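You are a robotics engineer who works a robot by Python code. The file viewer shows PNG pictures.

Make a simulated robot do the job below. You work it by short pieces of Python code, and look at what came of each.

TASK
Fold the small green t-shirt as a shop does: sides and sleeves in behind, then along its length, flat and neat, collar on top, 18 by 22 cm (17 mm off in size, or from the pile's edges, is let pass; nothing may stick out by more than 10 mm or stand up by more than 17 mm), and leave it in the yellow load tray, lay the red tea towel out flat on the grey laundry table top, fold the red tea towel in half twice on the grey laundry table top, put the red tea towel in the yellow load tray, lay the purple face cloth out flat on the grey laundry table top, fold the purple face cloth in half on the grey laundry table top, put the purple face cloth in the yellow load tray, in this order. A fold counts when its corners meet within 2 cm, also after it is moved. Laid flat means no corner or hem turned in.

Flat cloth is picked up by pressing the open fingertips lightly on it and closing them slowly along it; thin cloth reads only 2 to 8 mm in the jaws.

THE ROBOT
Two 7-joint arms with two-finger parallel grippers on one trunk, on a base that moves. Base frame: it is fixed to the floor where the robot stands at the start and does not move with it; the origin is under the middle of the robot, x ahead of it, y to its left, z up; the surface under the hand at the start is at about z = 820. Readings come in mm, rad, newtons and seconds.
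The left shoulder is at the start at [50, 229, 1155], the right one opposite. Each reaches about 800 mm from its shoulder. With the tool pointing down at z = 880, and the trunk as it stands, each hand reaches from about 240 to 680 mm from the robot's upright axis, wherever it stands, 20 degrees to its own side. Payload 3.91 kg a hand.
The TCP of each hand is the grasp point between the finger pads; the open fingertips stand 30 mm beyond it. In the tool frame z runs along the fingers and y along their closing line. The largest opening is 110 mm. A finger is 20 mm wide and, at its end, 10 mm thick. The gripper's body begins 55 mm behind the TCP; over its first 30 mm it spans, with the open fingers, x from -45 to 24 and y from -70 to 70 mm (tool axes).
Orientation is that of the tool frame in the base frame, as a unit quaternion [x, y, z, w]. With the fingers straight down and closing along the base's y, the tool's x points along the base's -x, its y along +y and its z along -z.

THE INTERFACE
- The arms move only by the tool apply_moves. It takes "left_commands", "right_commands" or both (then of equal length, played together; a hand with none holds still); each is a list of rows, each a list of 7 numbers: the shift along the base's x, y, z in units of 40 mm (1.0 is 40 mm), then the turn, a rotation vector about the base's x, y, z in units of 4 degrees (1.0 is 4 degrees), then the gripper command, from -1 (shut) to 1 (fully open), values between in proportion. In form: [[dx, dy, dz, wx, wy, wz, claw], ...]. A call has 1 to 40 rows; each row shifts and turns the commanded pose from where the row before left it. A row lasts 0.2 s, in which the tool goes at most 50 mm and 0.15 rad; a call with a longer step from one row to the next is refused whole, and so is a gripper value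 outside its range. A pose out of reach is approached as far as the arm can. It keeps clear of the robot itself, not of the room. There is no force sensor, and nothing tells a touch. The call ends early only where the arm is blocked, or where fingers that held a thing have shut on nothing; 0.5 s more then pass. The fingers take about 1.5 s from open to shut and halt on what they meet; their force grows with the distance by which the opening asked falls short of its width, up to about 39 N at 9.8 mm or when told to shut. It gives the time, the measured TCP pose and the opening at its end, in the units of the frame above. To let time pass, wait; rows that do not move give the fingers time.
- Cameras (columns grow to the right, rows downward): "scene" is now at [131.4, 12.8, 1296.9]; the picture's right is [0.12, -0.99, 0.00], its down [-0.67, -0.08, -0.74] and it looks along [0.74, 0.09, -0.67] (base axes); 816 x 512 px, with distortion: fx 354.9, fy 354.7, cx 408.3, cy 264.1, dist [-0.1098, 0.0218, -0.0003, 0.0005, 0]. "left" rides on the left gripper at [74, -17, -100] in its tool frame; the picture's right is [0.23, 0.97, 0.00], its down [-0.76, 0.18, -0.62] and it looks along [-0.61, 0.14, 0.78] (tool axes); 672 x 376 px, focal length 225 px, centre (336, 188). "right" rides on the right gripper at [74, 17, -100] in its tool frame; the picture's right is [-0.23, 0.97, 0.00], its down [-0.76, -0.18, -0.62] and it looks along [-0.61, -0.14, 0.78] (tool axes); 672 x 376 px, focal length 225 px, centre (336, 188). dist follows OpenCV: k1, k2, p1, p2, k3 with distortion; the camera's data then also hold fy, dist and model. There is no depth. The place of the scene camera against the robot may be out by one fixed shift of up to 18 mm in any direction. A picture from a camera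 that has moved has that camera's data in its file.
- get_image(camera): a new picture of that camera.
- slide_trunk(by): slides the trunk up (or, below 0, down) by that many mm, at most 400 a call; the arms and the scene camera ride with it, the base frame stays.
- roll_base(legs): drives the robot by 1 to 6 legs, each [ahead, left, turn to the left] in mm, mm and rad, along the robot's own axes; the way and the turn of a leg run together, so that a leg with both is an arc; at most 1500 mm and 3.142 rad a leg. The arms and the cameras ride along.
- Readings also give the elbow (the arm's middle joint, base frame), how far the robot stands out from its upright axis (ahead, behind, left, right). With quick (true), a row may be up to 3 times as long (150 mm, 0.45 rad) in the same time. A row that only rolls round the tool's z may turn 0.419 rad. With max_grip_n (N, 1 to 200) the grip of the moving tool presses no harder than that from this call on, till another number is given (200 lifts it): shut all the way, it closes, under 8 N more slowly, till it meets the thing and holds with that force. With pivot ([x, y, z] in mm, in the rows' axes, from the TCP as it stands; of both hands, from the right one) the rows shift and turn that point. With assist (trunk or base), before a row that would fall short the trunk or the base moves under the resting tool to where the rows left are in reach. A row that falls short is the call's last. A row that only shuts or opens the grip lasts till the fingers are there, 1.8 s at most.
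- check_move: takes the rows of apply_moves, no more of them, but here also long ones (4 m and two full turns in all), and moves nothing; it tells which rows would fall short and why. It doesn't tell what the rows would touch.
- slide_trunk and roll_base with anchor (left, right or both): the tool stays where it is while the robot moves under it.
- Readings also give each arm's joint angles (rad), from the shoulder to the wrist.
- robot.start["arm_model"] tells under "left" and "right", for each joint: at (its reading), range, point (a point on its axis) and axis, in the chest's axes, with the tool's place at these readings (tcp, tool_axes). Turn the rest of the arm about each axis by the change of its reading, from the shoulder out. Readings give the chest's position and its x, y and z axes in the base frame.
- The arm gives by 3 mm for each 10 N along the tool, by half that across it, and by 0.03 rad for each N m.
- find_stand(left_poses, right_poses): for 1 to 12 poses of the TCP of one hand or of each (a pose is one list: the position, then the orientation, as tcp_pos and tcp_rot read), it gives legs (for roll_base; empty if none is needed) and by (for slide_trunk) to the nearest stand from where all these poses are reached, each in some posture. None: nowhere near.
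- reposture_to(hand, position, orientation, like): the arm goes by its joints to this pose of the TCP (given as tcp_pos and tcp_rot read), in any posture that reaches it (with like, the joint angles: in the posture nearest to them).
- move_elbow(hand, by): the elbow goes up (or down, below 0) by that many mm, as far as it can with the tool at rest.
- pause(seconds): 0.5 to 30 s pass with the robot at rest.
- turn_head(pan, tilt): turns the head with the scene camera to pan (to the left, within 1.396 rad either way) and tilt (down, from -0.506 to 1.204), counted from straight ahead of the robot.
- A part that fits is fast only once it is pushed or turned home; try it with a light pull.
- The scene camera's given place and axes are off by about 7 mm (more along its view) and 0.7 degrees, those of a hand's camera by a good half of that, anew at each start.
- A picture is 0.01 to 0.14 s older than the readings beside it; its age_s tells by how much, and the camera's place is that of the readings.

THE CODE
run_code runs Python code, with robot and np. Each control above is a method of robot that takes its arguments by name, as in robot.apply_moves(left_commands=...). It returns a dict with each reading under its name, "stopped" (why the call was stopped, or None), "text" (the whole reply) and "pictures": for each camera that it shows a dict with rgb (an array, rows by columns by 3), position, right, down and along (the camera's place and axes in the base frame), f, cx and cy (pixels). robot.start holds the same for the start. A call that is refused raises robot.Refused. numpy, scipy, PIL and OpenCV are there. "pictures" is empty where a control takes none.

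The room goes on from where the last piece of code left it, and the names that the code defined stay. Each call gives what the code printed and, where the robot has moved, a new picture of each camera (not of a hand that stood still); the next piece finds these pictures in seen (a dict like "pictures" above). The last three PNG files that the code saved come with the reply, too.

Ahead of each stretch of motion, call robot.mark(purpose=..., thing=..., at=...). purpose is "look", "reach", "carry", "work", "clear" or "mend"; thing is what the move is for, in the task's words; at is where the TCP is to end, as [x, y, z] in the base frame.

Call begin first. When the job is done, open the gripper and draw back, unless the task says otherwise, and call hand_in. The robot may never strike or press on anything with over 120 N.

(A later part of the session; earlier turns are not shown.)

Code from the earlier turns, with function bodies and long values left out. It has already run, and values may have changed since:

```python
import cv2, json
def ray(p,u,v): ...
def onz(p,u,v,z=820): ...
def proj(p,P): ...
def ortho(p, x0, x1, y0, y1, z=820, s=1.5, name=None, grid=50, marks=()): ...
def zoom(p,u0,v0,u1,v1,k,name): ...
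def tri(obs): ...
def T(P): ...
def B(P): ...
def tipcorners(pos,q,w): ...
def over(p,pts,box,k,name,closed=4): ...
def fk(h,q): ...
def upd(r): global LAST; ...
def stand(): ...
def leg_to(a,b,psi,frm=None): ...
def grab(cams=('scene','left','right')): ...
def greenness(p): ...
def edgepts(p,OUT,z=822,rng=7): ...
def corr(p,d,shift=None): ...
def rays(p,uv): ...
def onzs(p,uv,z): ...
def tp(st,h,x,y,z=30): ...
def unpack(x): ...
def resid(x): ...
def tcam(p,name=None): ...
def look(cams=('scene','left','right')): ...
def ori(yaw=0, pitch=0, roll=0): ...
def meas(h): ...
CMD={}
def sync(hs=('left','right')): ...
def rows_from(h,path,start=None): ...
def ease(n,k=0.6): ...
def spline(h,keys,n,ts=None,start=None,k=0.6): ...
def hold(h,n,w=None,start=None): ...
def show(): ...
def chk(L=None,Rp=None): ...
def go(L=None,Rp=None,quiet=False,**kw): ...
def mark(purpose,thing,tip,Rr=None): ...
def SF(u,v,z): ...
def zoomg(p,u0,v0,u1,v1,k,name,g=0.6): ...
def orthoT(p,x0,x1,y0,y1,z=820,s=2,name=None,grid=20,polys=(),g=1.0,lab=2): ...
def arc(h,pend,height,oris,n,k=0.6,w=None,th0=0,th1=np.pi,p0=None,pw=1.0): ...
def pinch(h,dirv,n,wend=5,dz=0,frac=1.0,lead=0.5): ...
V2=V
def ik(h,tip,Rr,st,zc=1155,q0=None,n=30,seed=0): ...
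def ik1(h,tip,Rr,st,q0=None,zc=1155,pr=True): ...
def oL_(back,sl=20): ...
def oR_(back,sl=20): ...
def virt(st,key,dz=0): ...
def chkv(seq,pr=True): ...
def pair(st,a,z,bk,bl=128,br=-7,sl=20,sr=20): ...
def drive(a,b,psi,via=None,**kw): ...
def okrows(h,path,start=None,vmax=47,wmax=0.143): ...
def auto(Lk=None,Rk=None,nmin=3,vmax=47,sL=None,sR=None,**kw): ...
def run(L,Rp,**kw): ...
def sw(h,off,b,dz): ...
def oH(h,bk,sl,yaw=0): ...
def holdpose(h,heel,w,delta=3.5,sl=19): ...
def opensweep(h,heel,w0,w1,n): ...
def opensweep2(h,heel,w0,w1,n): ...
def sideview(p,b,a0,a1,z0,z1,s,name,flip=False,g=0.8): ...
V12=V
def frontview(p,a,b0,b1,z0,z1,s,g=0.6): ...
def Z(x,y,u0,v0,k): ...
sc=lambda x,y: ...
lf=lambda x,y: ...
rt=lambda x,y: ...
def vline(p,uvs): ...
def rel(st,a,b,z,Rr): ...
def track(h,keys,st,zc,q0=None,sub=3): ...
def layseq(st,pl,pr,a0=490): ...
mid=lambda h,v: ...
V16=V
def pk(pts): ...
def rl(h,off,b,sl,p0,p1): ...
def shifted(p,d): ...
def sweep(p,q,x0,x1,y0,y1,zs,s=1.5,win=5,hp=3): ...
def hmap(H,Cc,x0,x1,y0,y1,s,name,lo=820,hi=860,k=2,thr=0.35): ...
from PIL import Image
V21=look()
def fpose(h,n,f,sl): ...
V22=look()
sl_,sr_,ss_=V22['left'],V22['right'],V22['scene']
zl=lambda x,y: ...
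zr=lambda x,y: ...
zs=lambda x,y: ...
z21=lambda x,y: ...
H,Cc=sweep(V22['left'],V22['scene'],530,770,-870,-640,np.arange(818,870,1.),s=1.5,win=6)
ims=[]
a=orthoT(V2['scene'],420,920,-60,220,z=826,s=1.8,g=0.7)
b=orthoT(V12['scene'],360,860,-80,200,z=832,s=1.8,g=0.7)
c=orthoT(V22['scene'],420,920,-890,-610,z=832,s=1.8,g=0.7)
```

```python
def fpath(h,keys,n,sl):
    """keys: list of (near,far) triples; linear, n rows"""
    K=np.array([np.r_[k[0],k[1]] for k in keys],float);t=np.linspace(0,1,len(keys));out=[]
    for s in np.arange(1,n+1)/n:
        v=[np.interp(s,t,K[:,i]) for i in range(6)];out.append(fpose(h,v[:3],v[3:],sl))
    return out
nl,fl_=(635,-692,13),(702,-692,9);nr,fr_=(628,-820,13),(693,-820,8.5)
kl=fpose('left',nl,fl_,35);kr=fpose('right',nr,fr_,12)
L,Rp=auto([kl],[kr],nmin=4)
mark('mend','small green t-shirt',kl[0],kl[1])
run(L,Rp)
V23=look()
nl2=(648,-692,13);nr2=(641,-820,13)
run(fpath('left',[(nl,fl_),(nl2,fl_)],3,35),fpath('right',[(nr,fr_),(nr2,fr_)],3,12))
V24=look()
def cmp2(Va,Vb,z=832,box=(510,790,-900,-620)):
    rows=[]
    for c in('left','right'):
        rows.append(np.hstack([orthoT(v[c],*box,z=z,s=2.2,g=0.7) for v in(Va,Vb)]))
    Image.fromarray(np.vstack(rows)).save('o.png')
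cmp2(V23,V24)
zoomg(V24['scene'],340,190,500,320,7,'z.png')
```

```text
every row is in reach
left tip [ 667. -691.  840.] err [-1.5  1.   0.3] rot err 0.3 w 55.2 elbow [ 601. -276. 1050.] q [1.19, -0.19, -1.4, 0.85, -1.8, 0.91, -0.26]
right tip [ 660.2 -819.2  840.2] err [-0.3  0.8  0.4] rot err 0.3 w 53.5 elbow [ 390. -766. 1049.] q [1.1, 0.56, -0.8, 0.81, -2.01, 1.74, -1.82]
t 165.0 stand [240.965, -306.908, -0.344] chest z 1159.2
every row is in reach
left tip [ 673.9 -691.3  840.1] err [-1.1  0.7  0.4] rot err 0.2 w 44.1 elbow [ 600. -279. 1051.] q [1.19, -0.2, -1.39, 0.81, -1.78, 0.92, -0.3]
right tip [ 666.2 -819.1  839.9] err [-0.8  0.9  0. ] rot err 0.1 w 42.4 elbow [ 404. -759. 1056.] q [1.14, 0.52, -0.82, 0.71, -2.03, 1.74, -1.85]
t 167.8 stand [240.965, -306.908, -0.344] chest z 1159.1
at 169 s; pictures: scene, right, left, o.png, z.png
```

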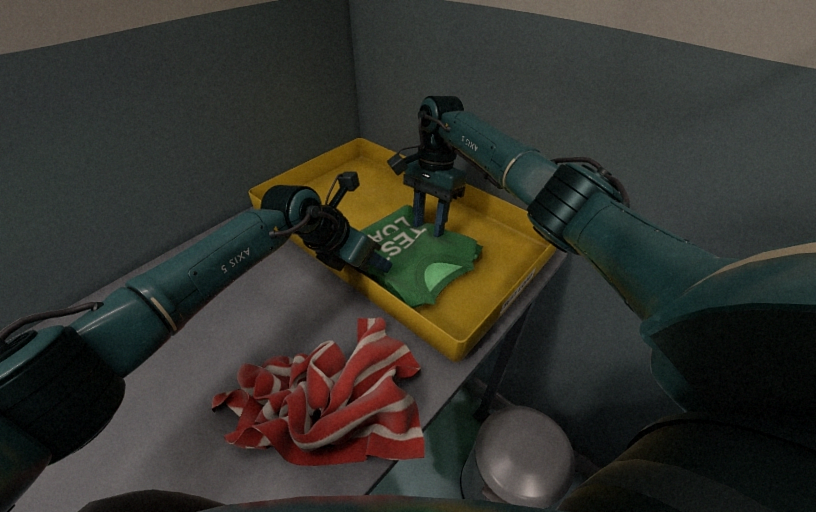

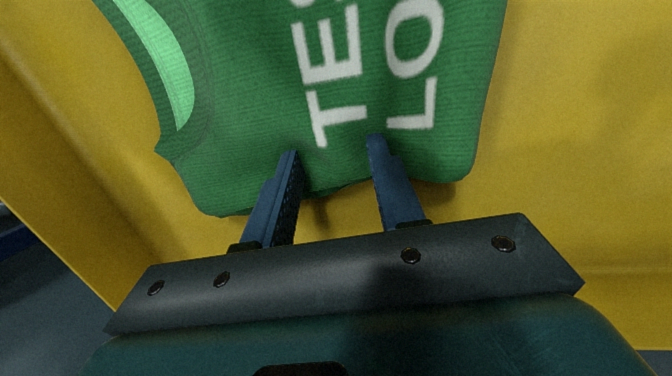

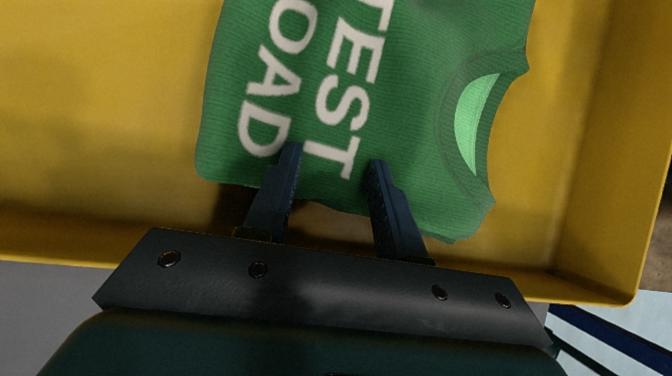

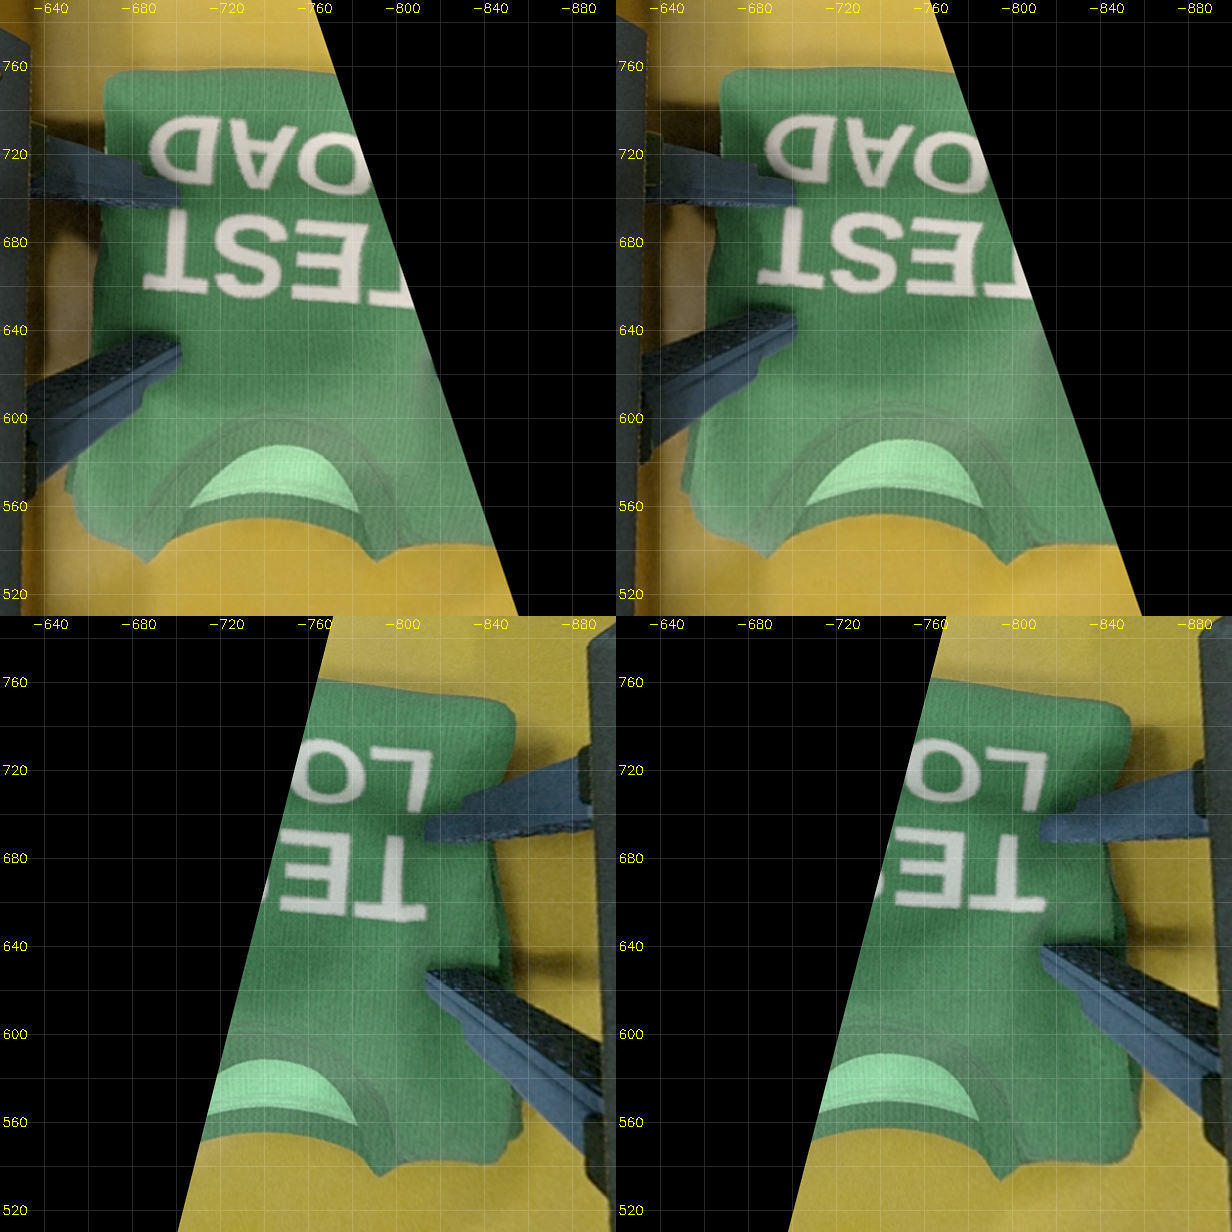

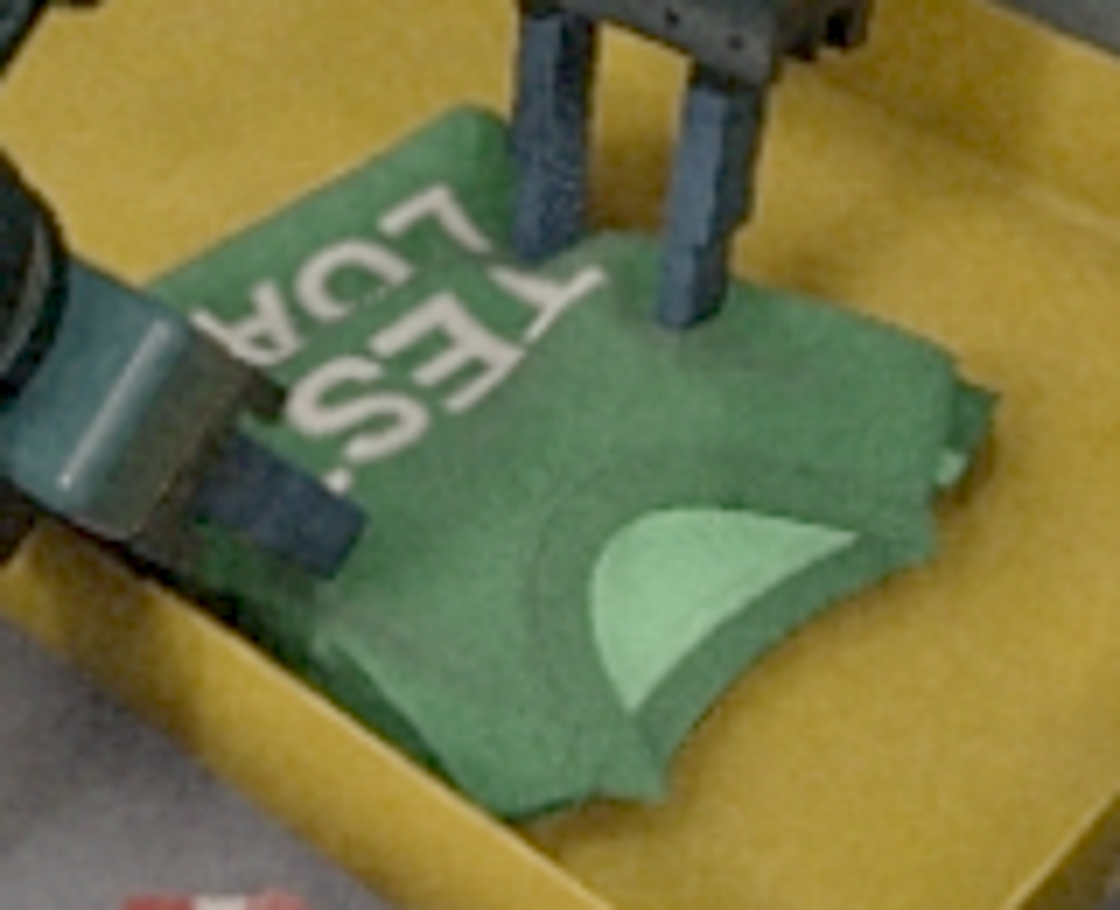

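```python
nl3=(653,-692,10.5);nr3=(646,-820,10.5);nl4=(664,-692,10.5);nr4=(656,-820,10.5)
run(fpath('left',[(nl2,fl_),(nl3,fl_),(nl4,fl_)],4,35),fpath('right',[(nr2,fr_),(nr3,fr_),(nr4,fr_)],4,12))
V25=look()
cmp2(V24,V25)
Image.fromarray(np.hstack([orthoT(v['scene'],490,790,-890,-630,z=832,s=2.2,g=0.7) for v in(V22,V24,V25)])).save('z.png')
```

```text
every row is in reach
left tip [ 681.4 -691.2  839. ] err [-1.6  0.8  0.5] rot err 0.2 w 28.6 elbow [ 600. -280. 1052.] q [1.19, -0.2, -1.4, 0.8, -1.8, 0.9, -0.3]
right tip [ 673.6 -819.1  838.7] err [-0.9  0.9  0.1] rot err 0.1 w 26.9 elbow [ 404. -758. 1056.] q [1.14, 0.52, -0.82, 0.7, -2.02, 1.71, -1.86]
t 175.4 stand [240.965, -306.908, -0.344] chest z 1159.1
at 177 s; pictures: scene, right, left, o.png, z.png
```

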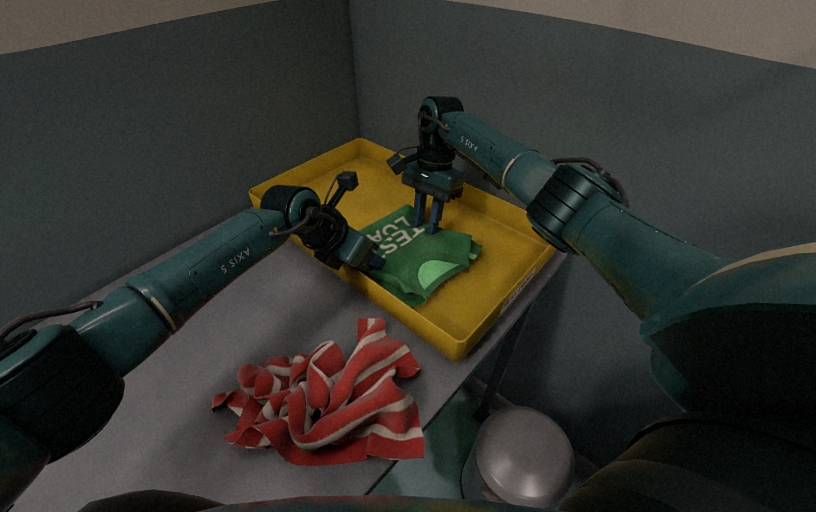

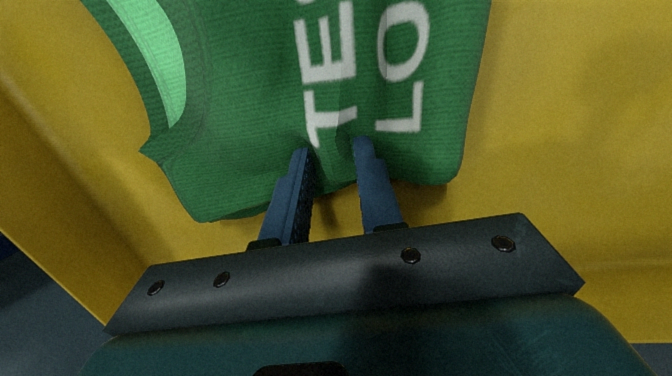

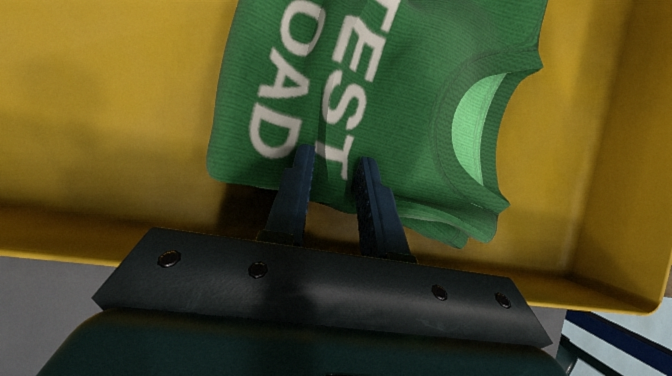

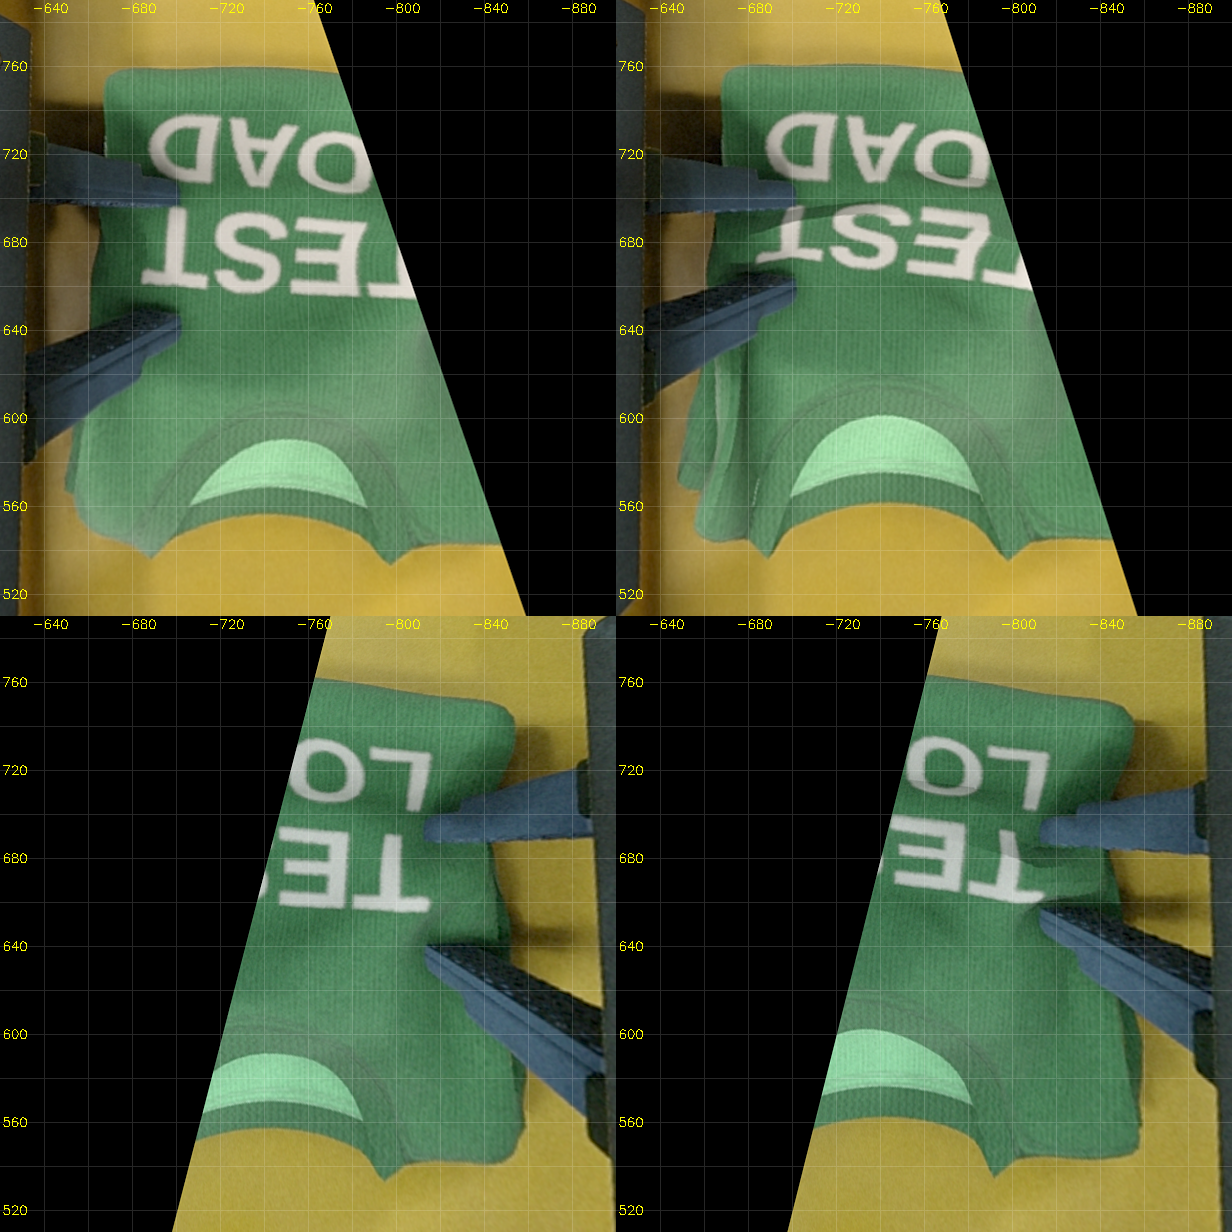

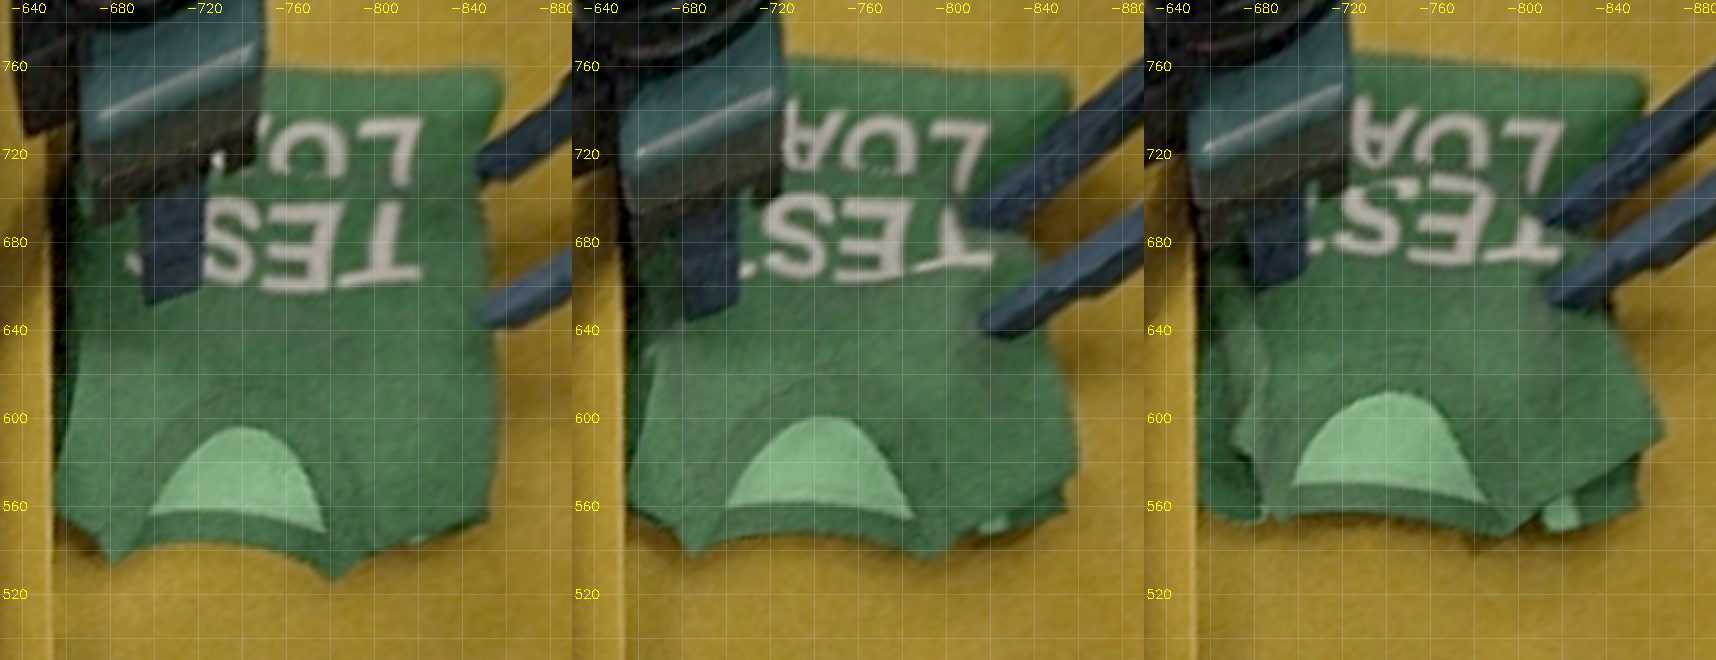

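```python
show()
print({h:(CMD[h][0].round(1),round(CMD[h][2],1)) for h in CMD})
V25=look()
zoomg(V25['left'],330,0,570,260,5,'zl.png')
zoomg(V25['right'],110,0,350,240,5,'zr.png')
zoomg(V25['scene'],340,190,500,320,7,'z.png')
```

```text
left tip [ 681.4 -691.2  839. ] err [-1.6  0.8  0.5] rot err 0.2 w 28.6 elbow [ 600. -280. 1052.] q [1.19, -0.2, -1.4, 0.8, -1.8, 0.9, -0.3]
right tip [ 673.6 -819.1  838.7] err [-0.9  0.9  0.1] rot err 0.1 w 26.9 elbow [ 404. -758. 1056.] q [1.14, 0.52, -0.82, 0.7, -2.02, 1.71, -1.86]
t 175.4 stand [240.965, -306.908, -0.344] chest z 1159.1
{'left': (array([ 683. , -692. ,  838.5]), np.float64(28.0)), 'right': (array([ 674.5, -820. ,  838.6]), np.float64(27.1))}
at 183 s; pictures: zl.png, zr.png, z.png
```

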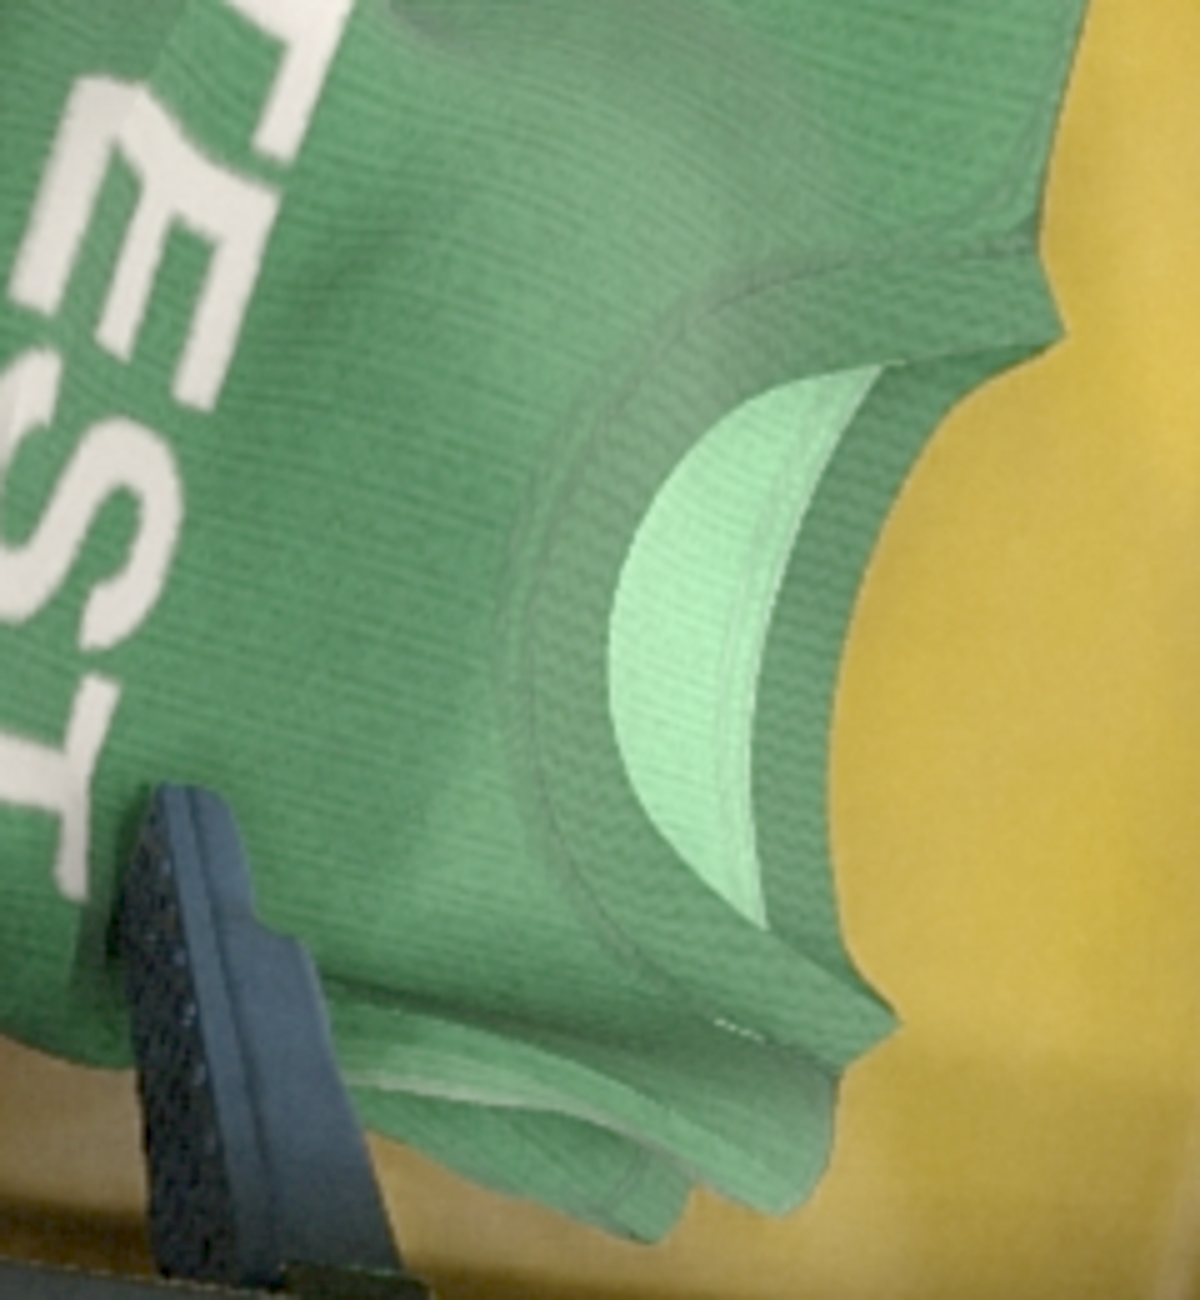

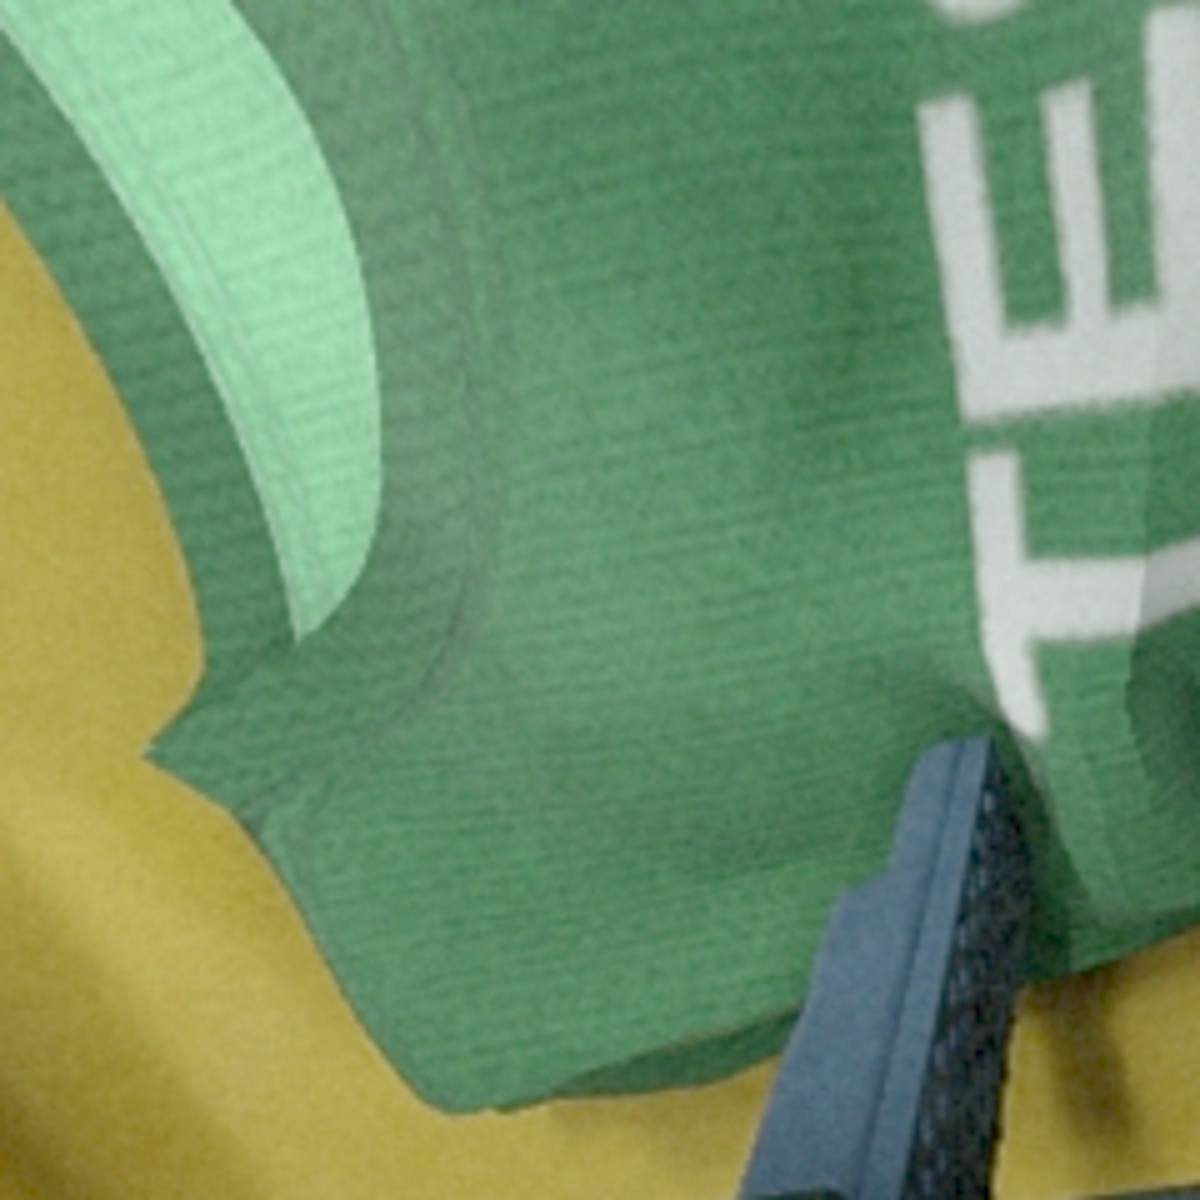

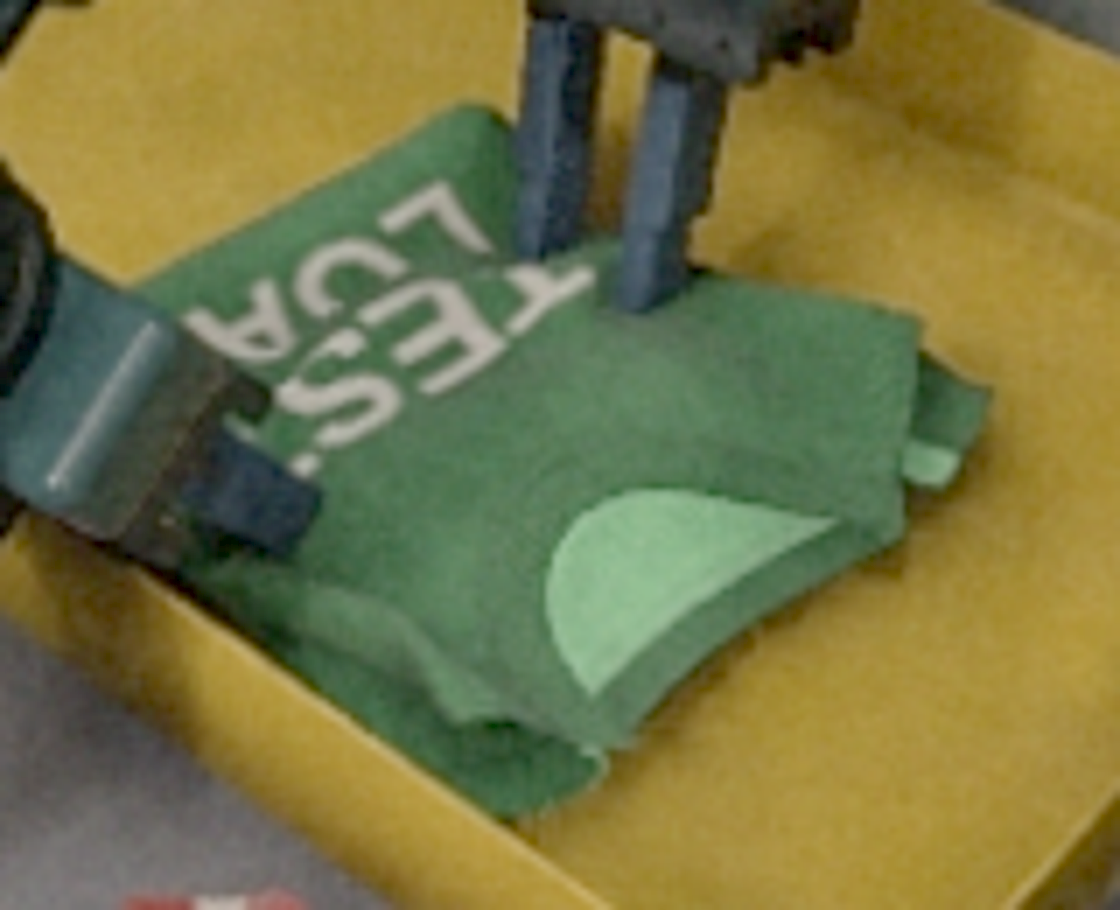

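```python
nl5=(672,-692,10.3);nr5=(664,-820,10.3)
L=fpath('left',[(nl4,fl_),(nl5,fl_)],2,35);Rp=fpath('right',[(nr4,fr_),(nr5,fr_)],2,12)
nl6=(672,-692,9);nr6=(664,-820,8.7)
L+=[fpose('left',nl6,(702,-692,9.3),35)];Rp+=[fpose('right',nr6,(693,-820,9),12)]
L+=fpath('left',[(nl6,(702,-692,9.3)),(nl6,(730,-692,10.2)),(nl6,(758,-692,10.8))],8,35)
Rp+=fpath('right',[(nr6,(693,-820,9)),(nr6,(721,-820,10)),(nr6,(749,-820,10.6))],8,12)
mark('mend','small green t-shirt',L[-1][0],L[-1][1])
run(L,Rp)
V26=look()
cmp2(V25,V26)
Image.fromarray(np.hstack([orthoT(v['scene'],490,790,-890,-630,z=832,s=2.2,g=0.7) for v in(V22,V25,V26)])).save('z.png')
```

```text
every row is in reach
left tip [ 713.6 -691.3  838.9] err [-1.4  0.7  0.3] rot err 0.2 w 76.2 elbow [ 595. -291. 1060.] q [1.22, -0.25, -1.38, 0.65, -1.77, 0.89, -0.44]
right tip [ 705.7 -818.8  838.4] err [-0.8  1.2 -0.4] rot err 0.1 w 75.4 elbow [ 427. -742. 1069.] q [1.21, 0.44, -0.82, 0.53, -2.03, 1.61, -1.94]
t 185.8 stand [240.965, -306.908, -0.344] chest z 1159.1
at 187 s; pictures: scene, right, left, o.png, z.png
```

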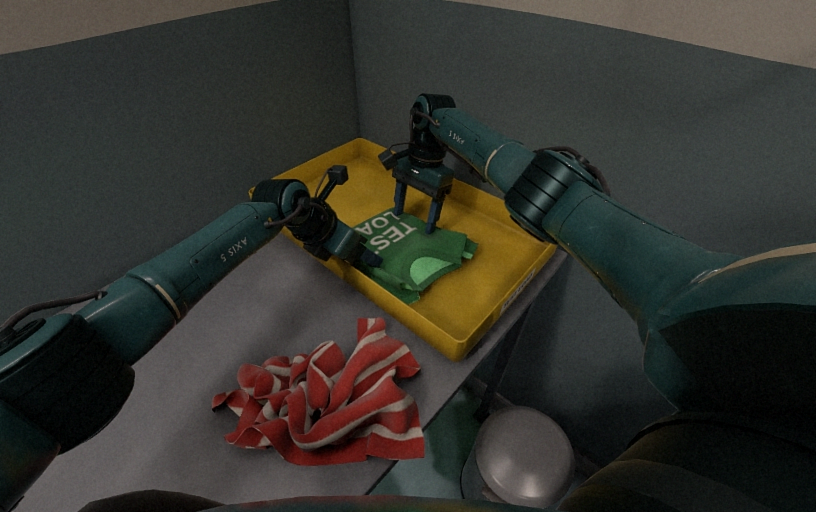

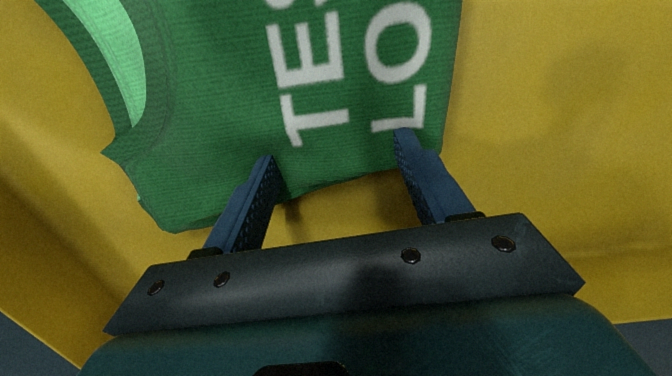

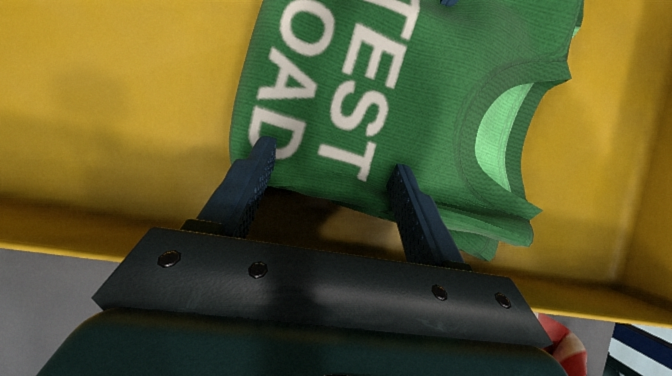

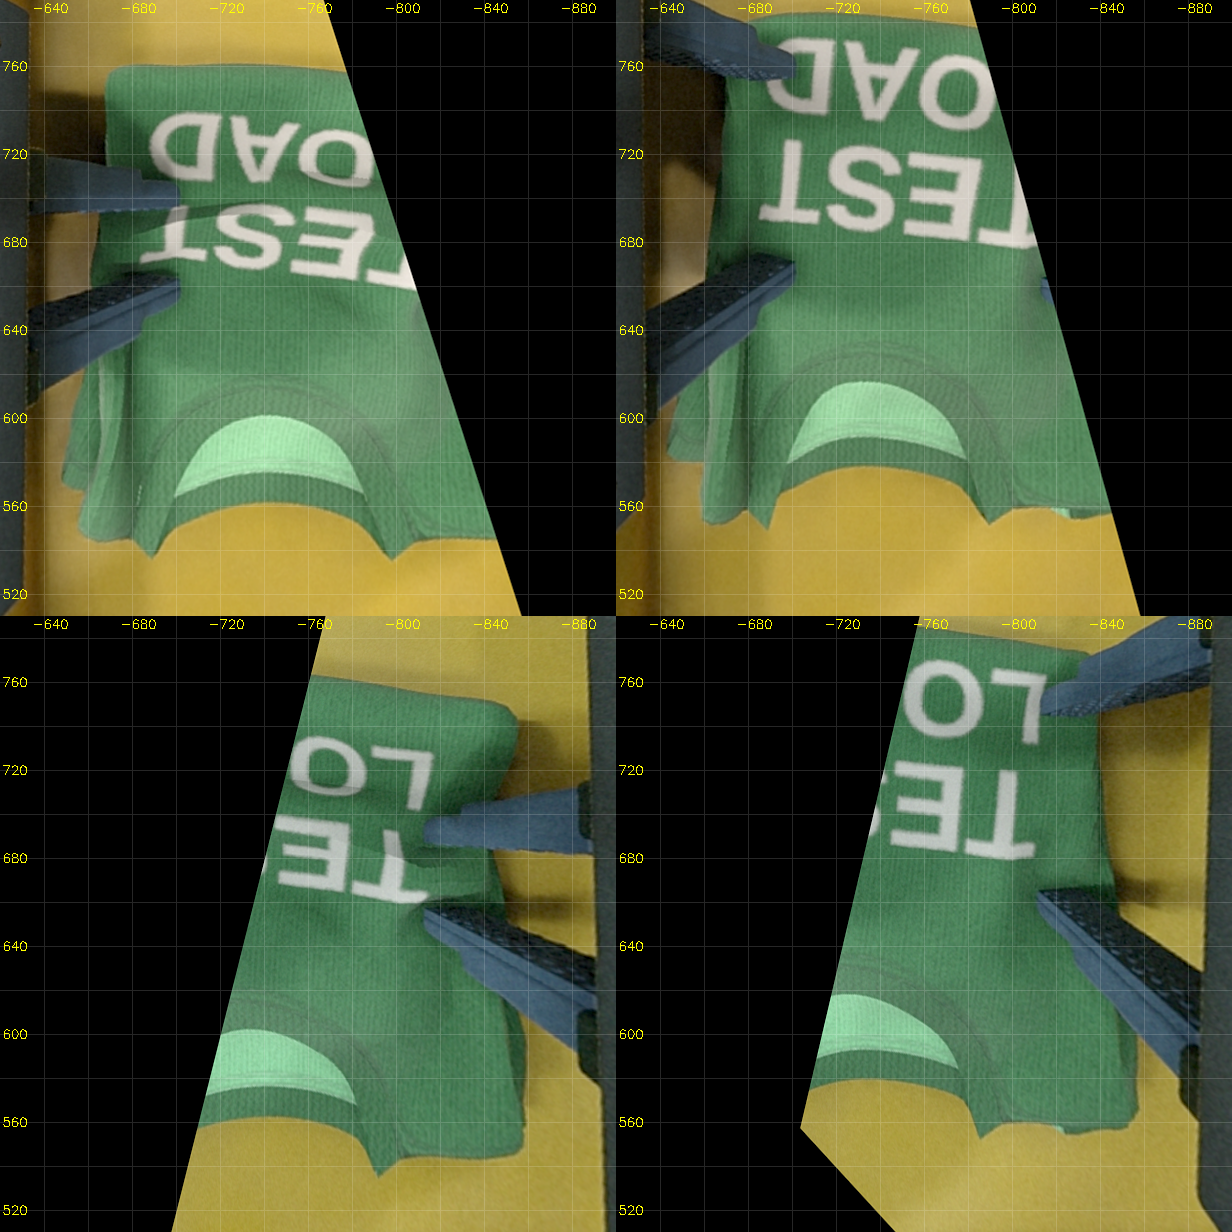

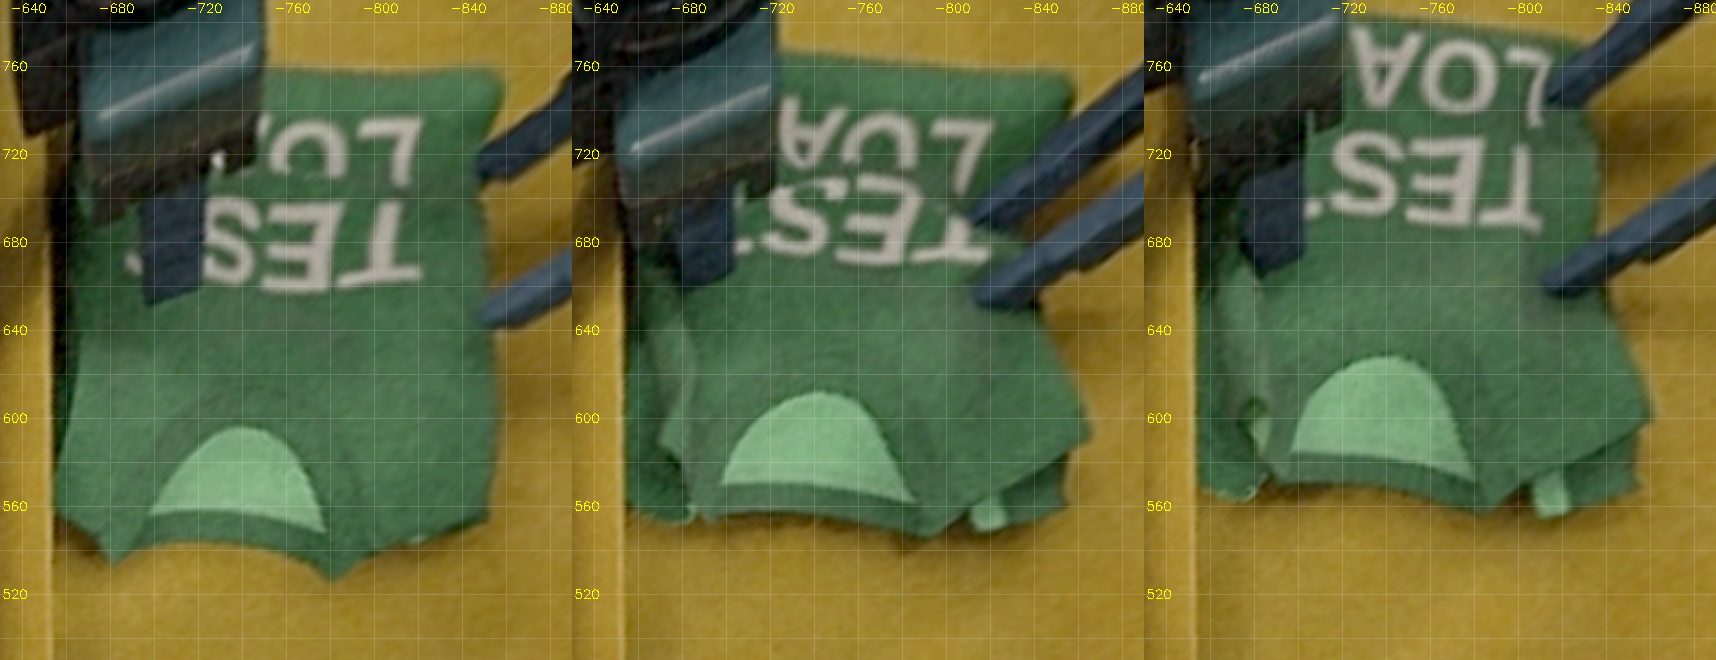

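```python
def rigid(p,s,ang=9.5,piv=(760,-692),tr=(-48,-4),dh=-0.6):
    th=np.radians(ang*s);c,s_=np.cos(th),np.sin(th);x,y=p[0]-piv[0],p[1]-piv[1]
    return (piv[0]+c*x-s_*y+tr[0]*s,piv[1]+s_*x+c*y+tr[1]*s,p[2]+dh)
fl6=(758,-692,10.8);fr6=(749,-820,10.6)
ss=[0]+list(ease(7,0.6))
L=[fpose('left',rigid(nl6,s),rigid(fl6,s),35) for s in ss];Rp=[fpose('right',rigid(nr6,s),rigid(fr6,s),12) for s in ss]
print(L[-1][0],Rp[-1][0],[np.round(rigid(p,1)) for p in[(581,-643,0),(565,-853,0)]])
mark('mend','small green t-shirt',L[-1][0],L[-1][1])
run(L,Rp)
V27=look()
cmp2(V26,V27,box=(480,800,-920,-620))
Image.fromarray(np.hstack([orthoT(v['scene'],470,800,-910,-630,z=832,s=2.2,g=0.7) for v in(V26,V27)])).save('z.png')
```

```text
[ 667.6 -703.4  838. ] [ 680.4 -831.1  838.1] [array([ 527., -677.,   -1.]), array([ 546., -887.,   -1.])]
every row is in reach
left tip [ 667.4 -702.4  838.1] err [-0.2  1.   0. ] rot err 0.2 w 76.2 elbow [ 598. -283. 1056.] q [1.21, -0.22, -1.51, 0.92, -2.02, 0.86, 0.11]
right tip [ 680.1 -829.8  837.8] err [-0.3  1.3 -0.3] rot err 0.3 w 75.4 elbow [ 405. -759. 1060.] q [1.16, 0.52, -0.83, 0.66, -2.0, 1.66, -2.07]
t 188.6 stand [240.965, -306.908, -0.342] chest z 1159.1
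at 189 s; pictures: scene, right, left, o.png, z.png
```

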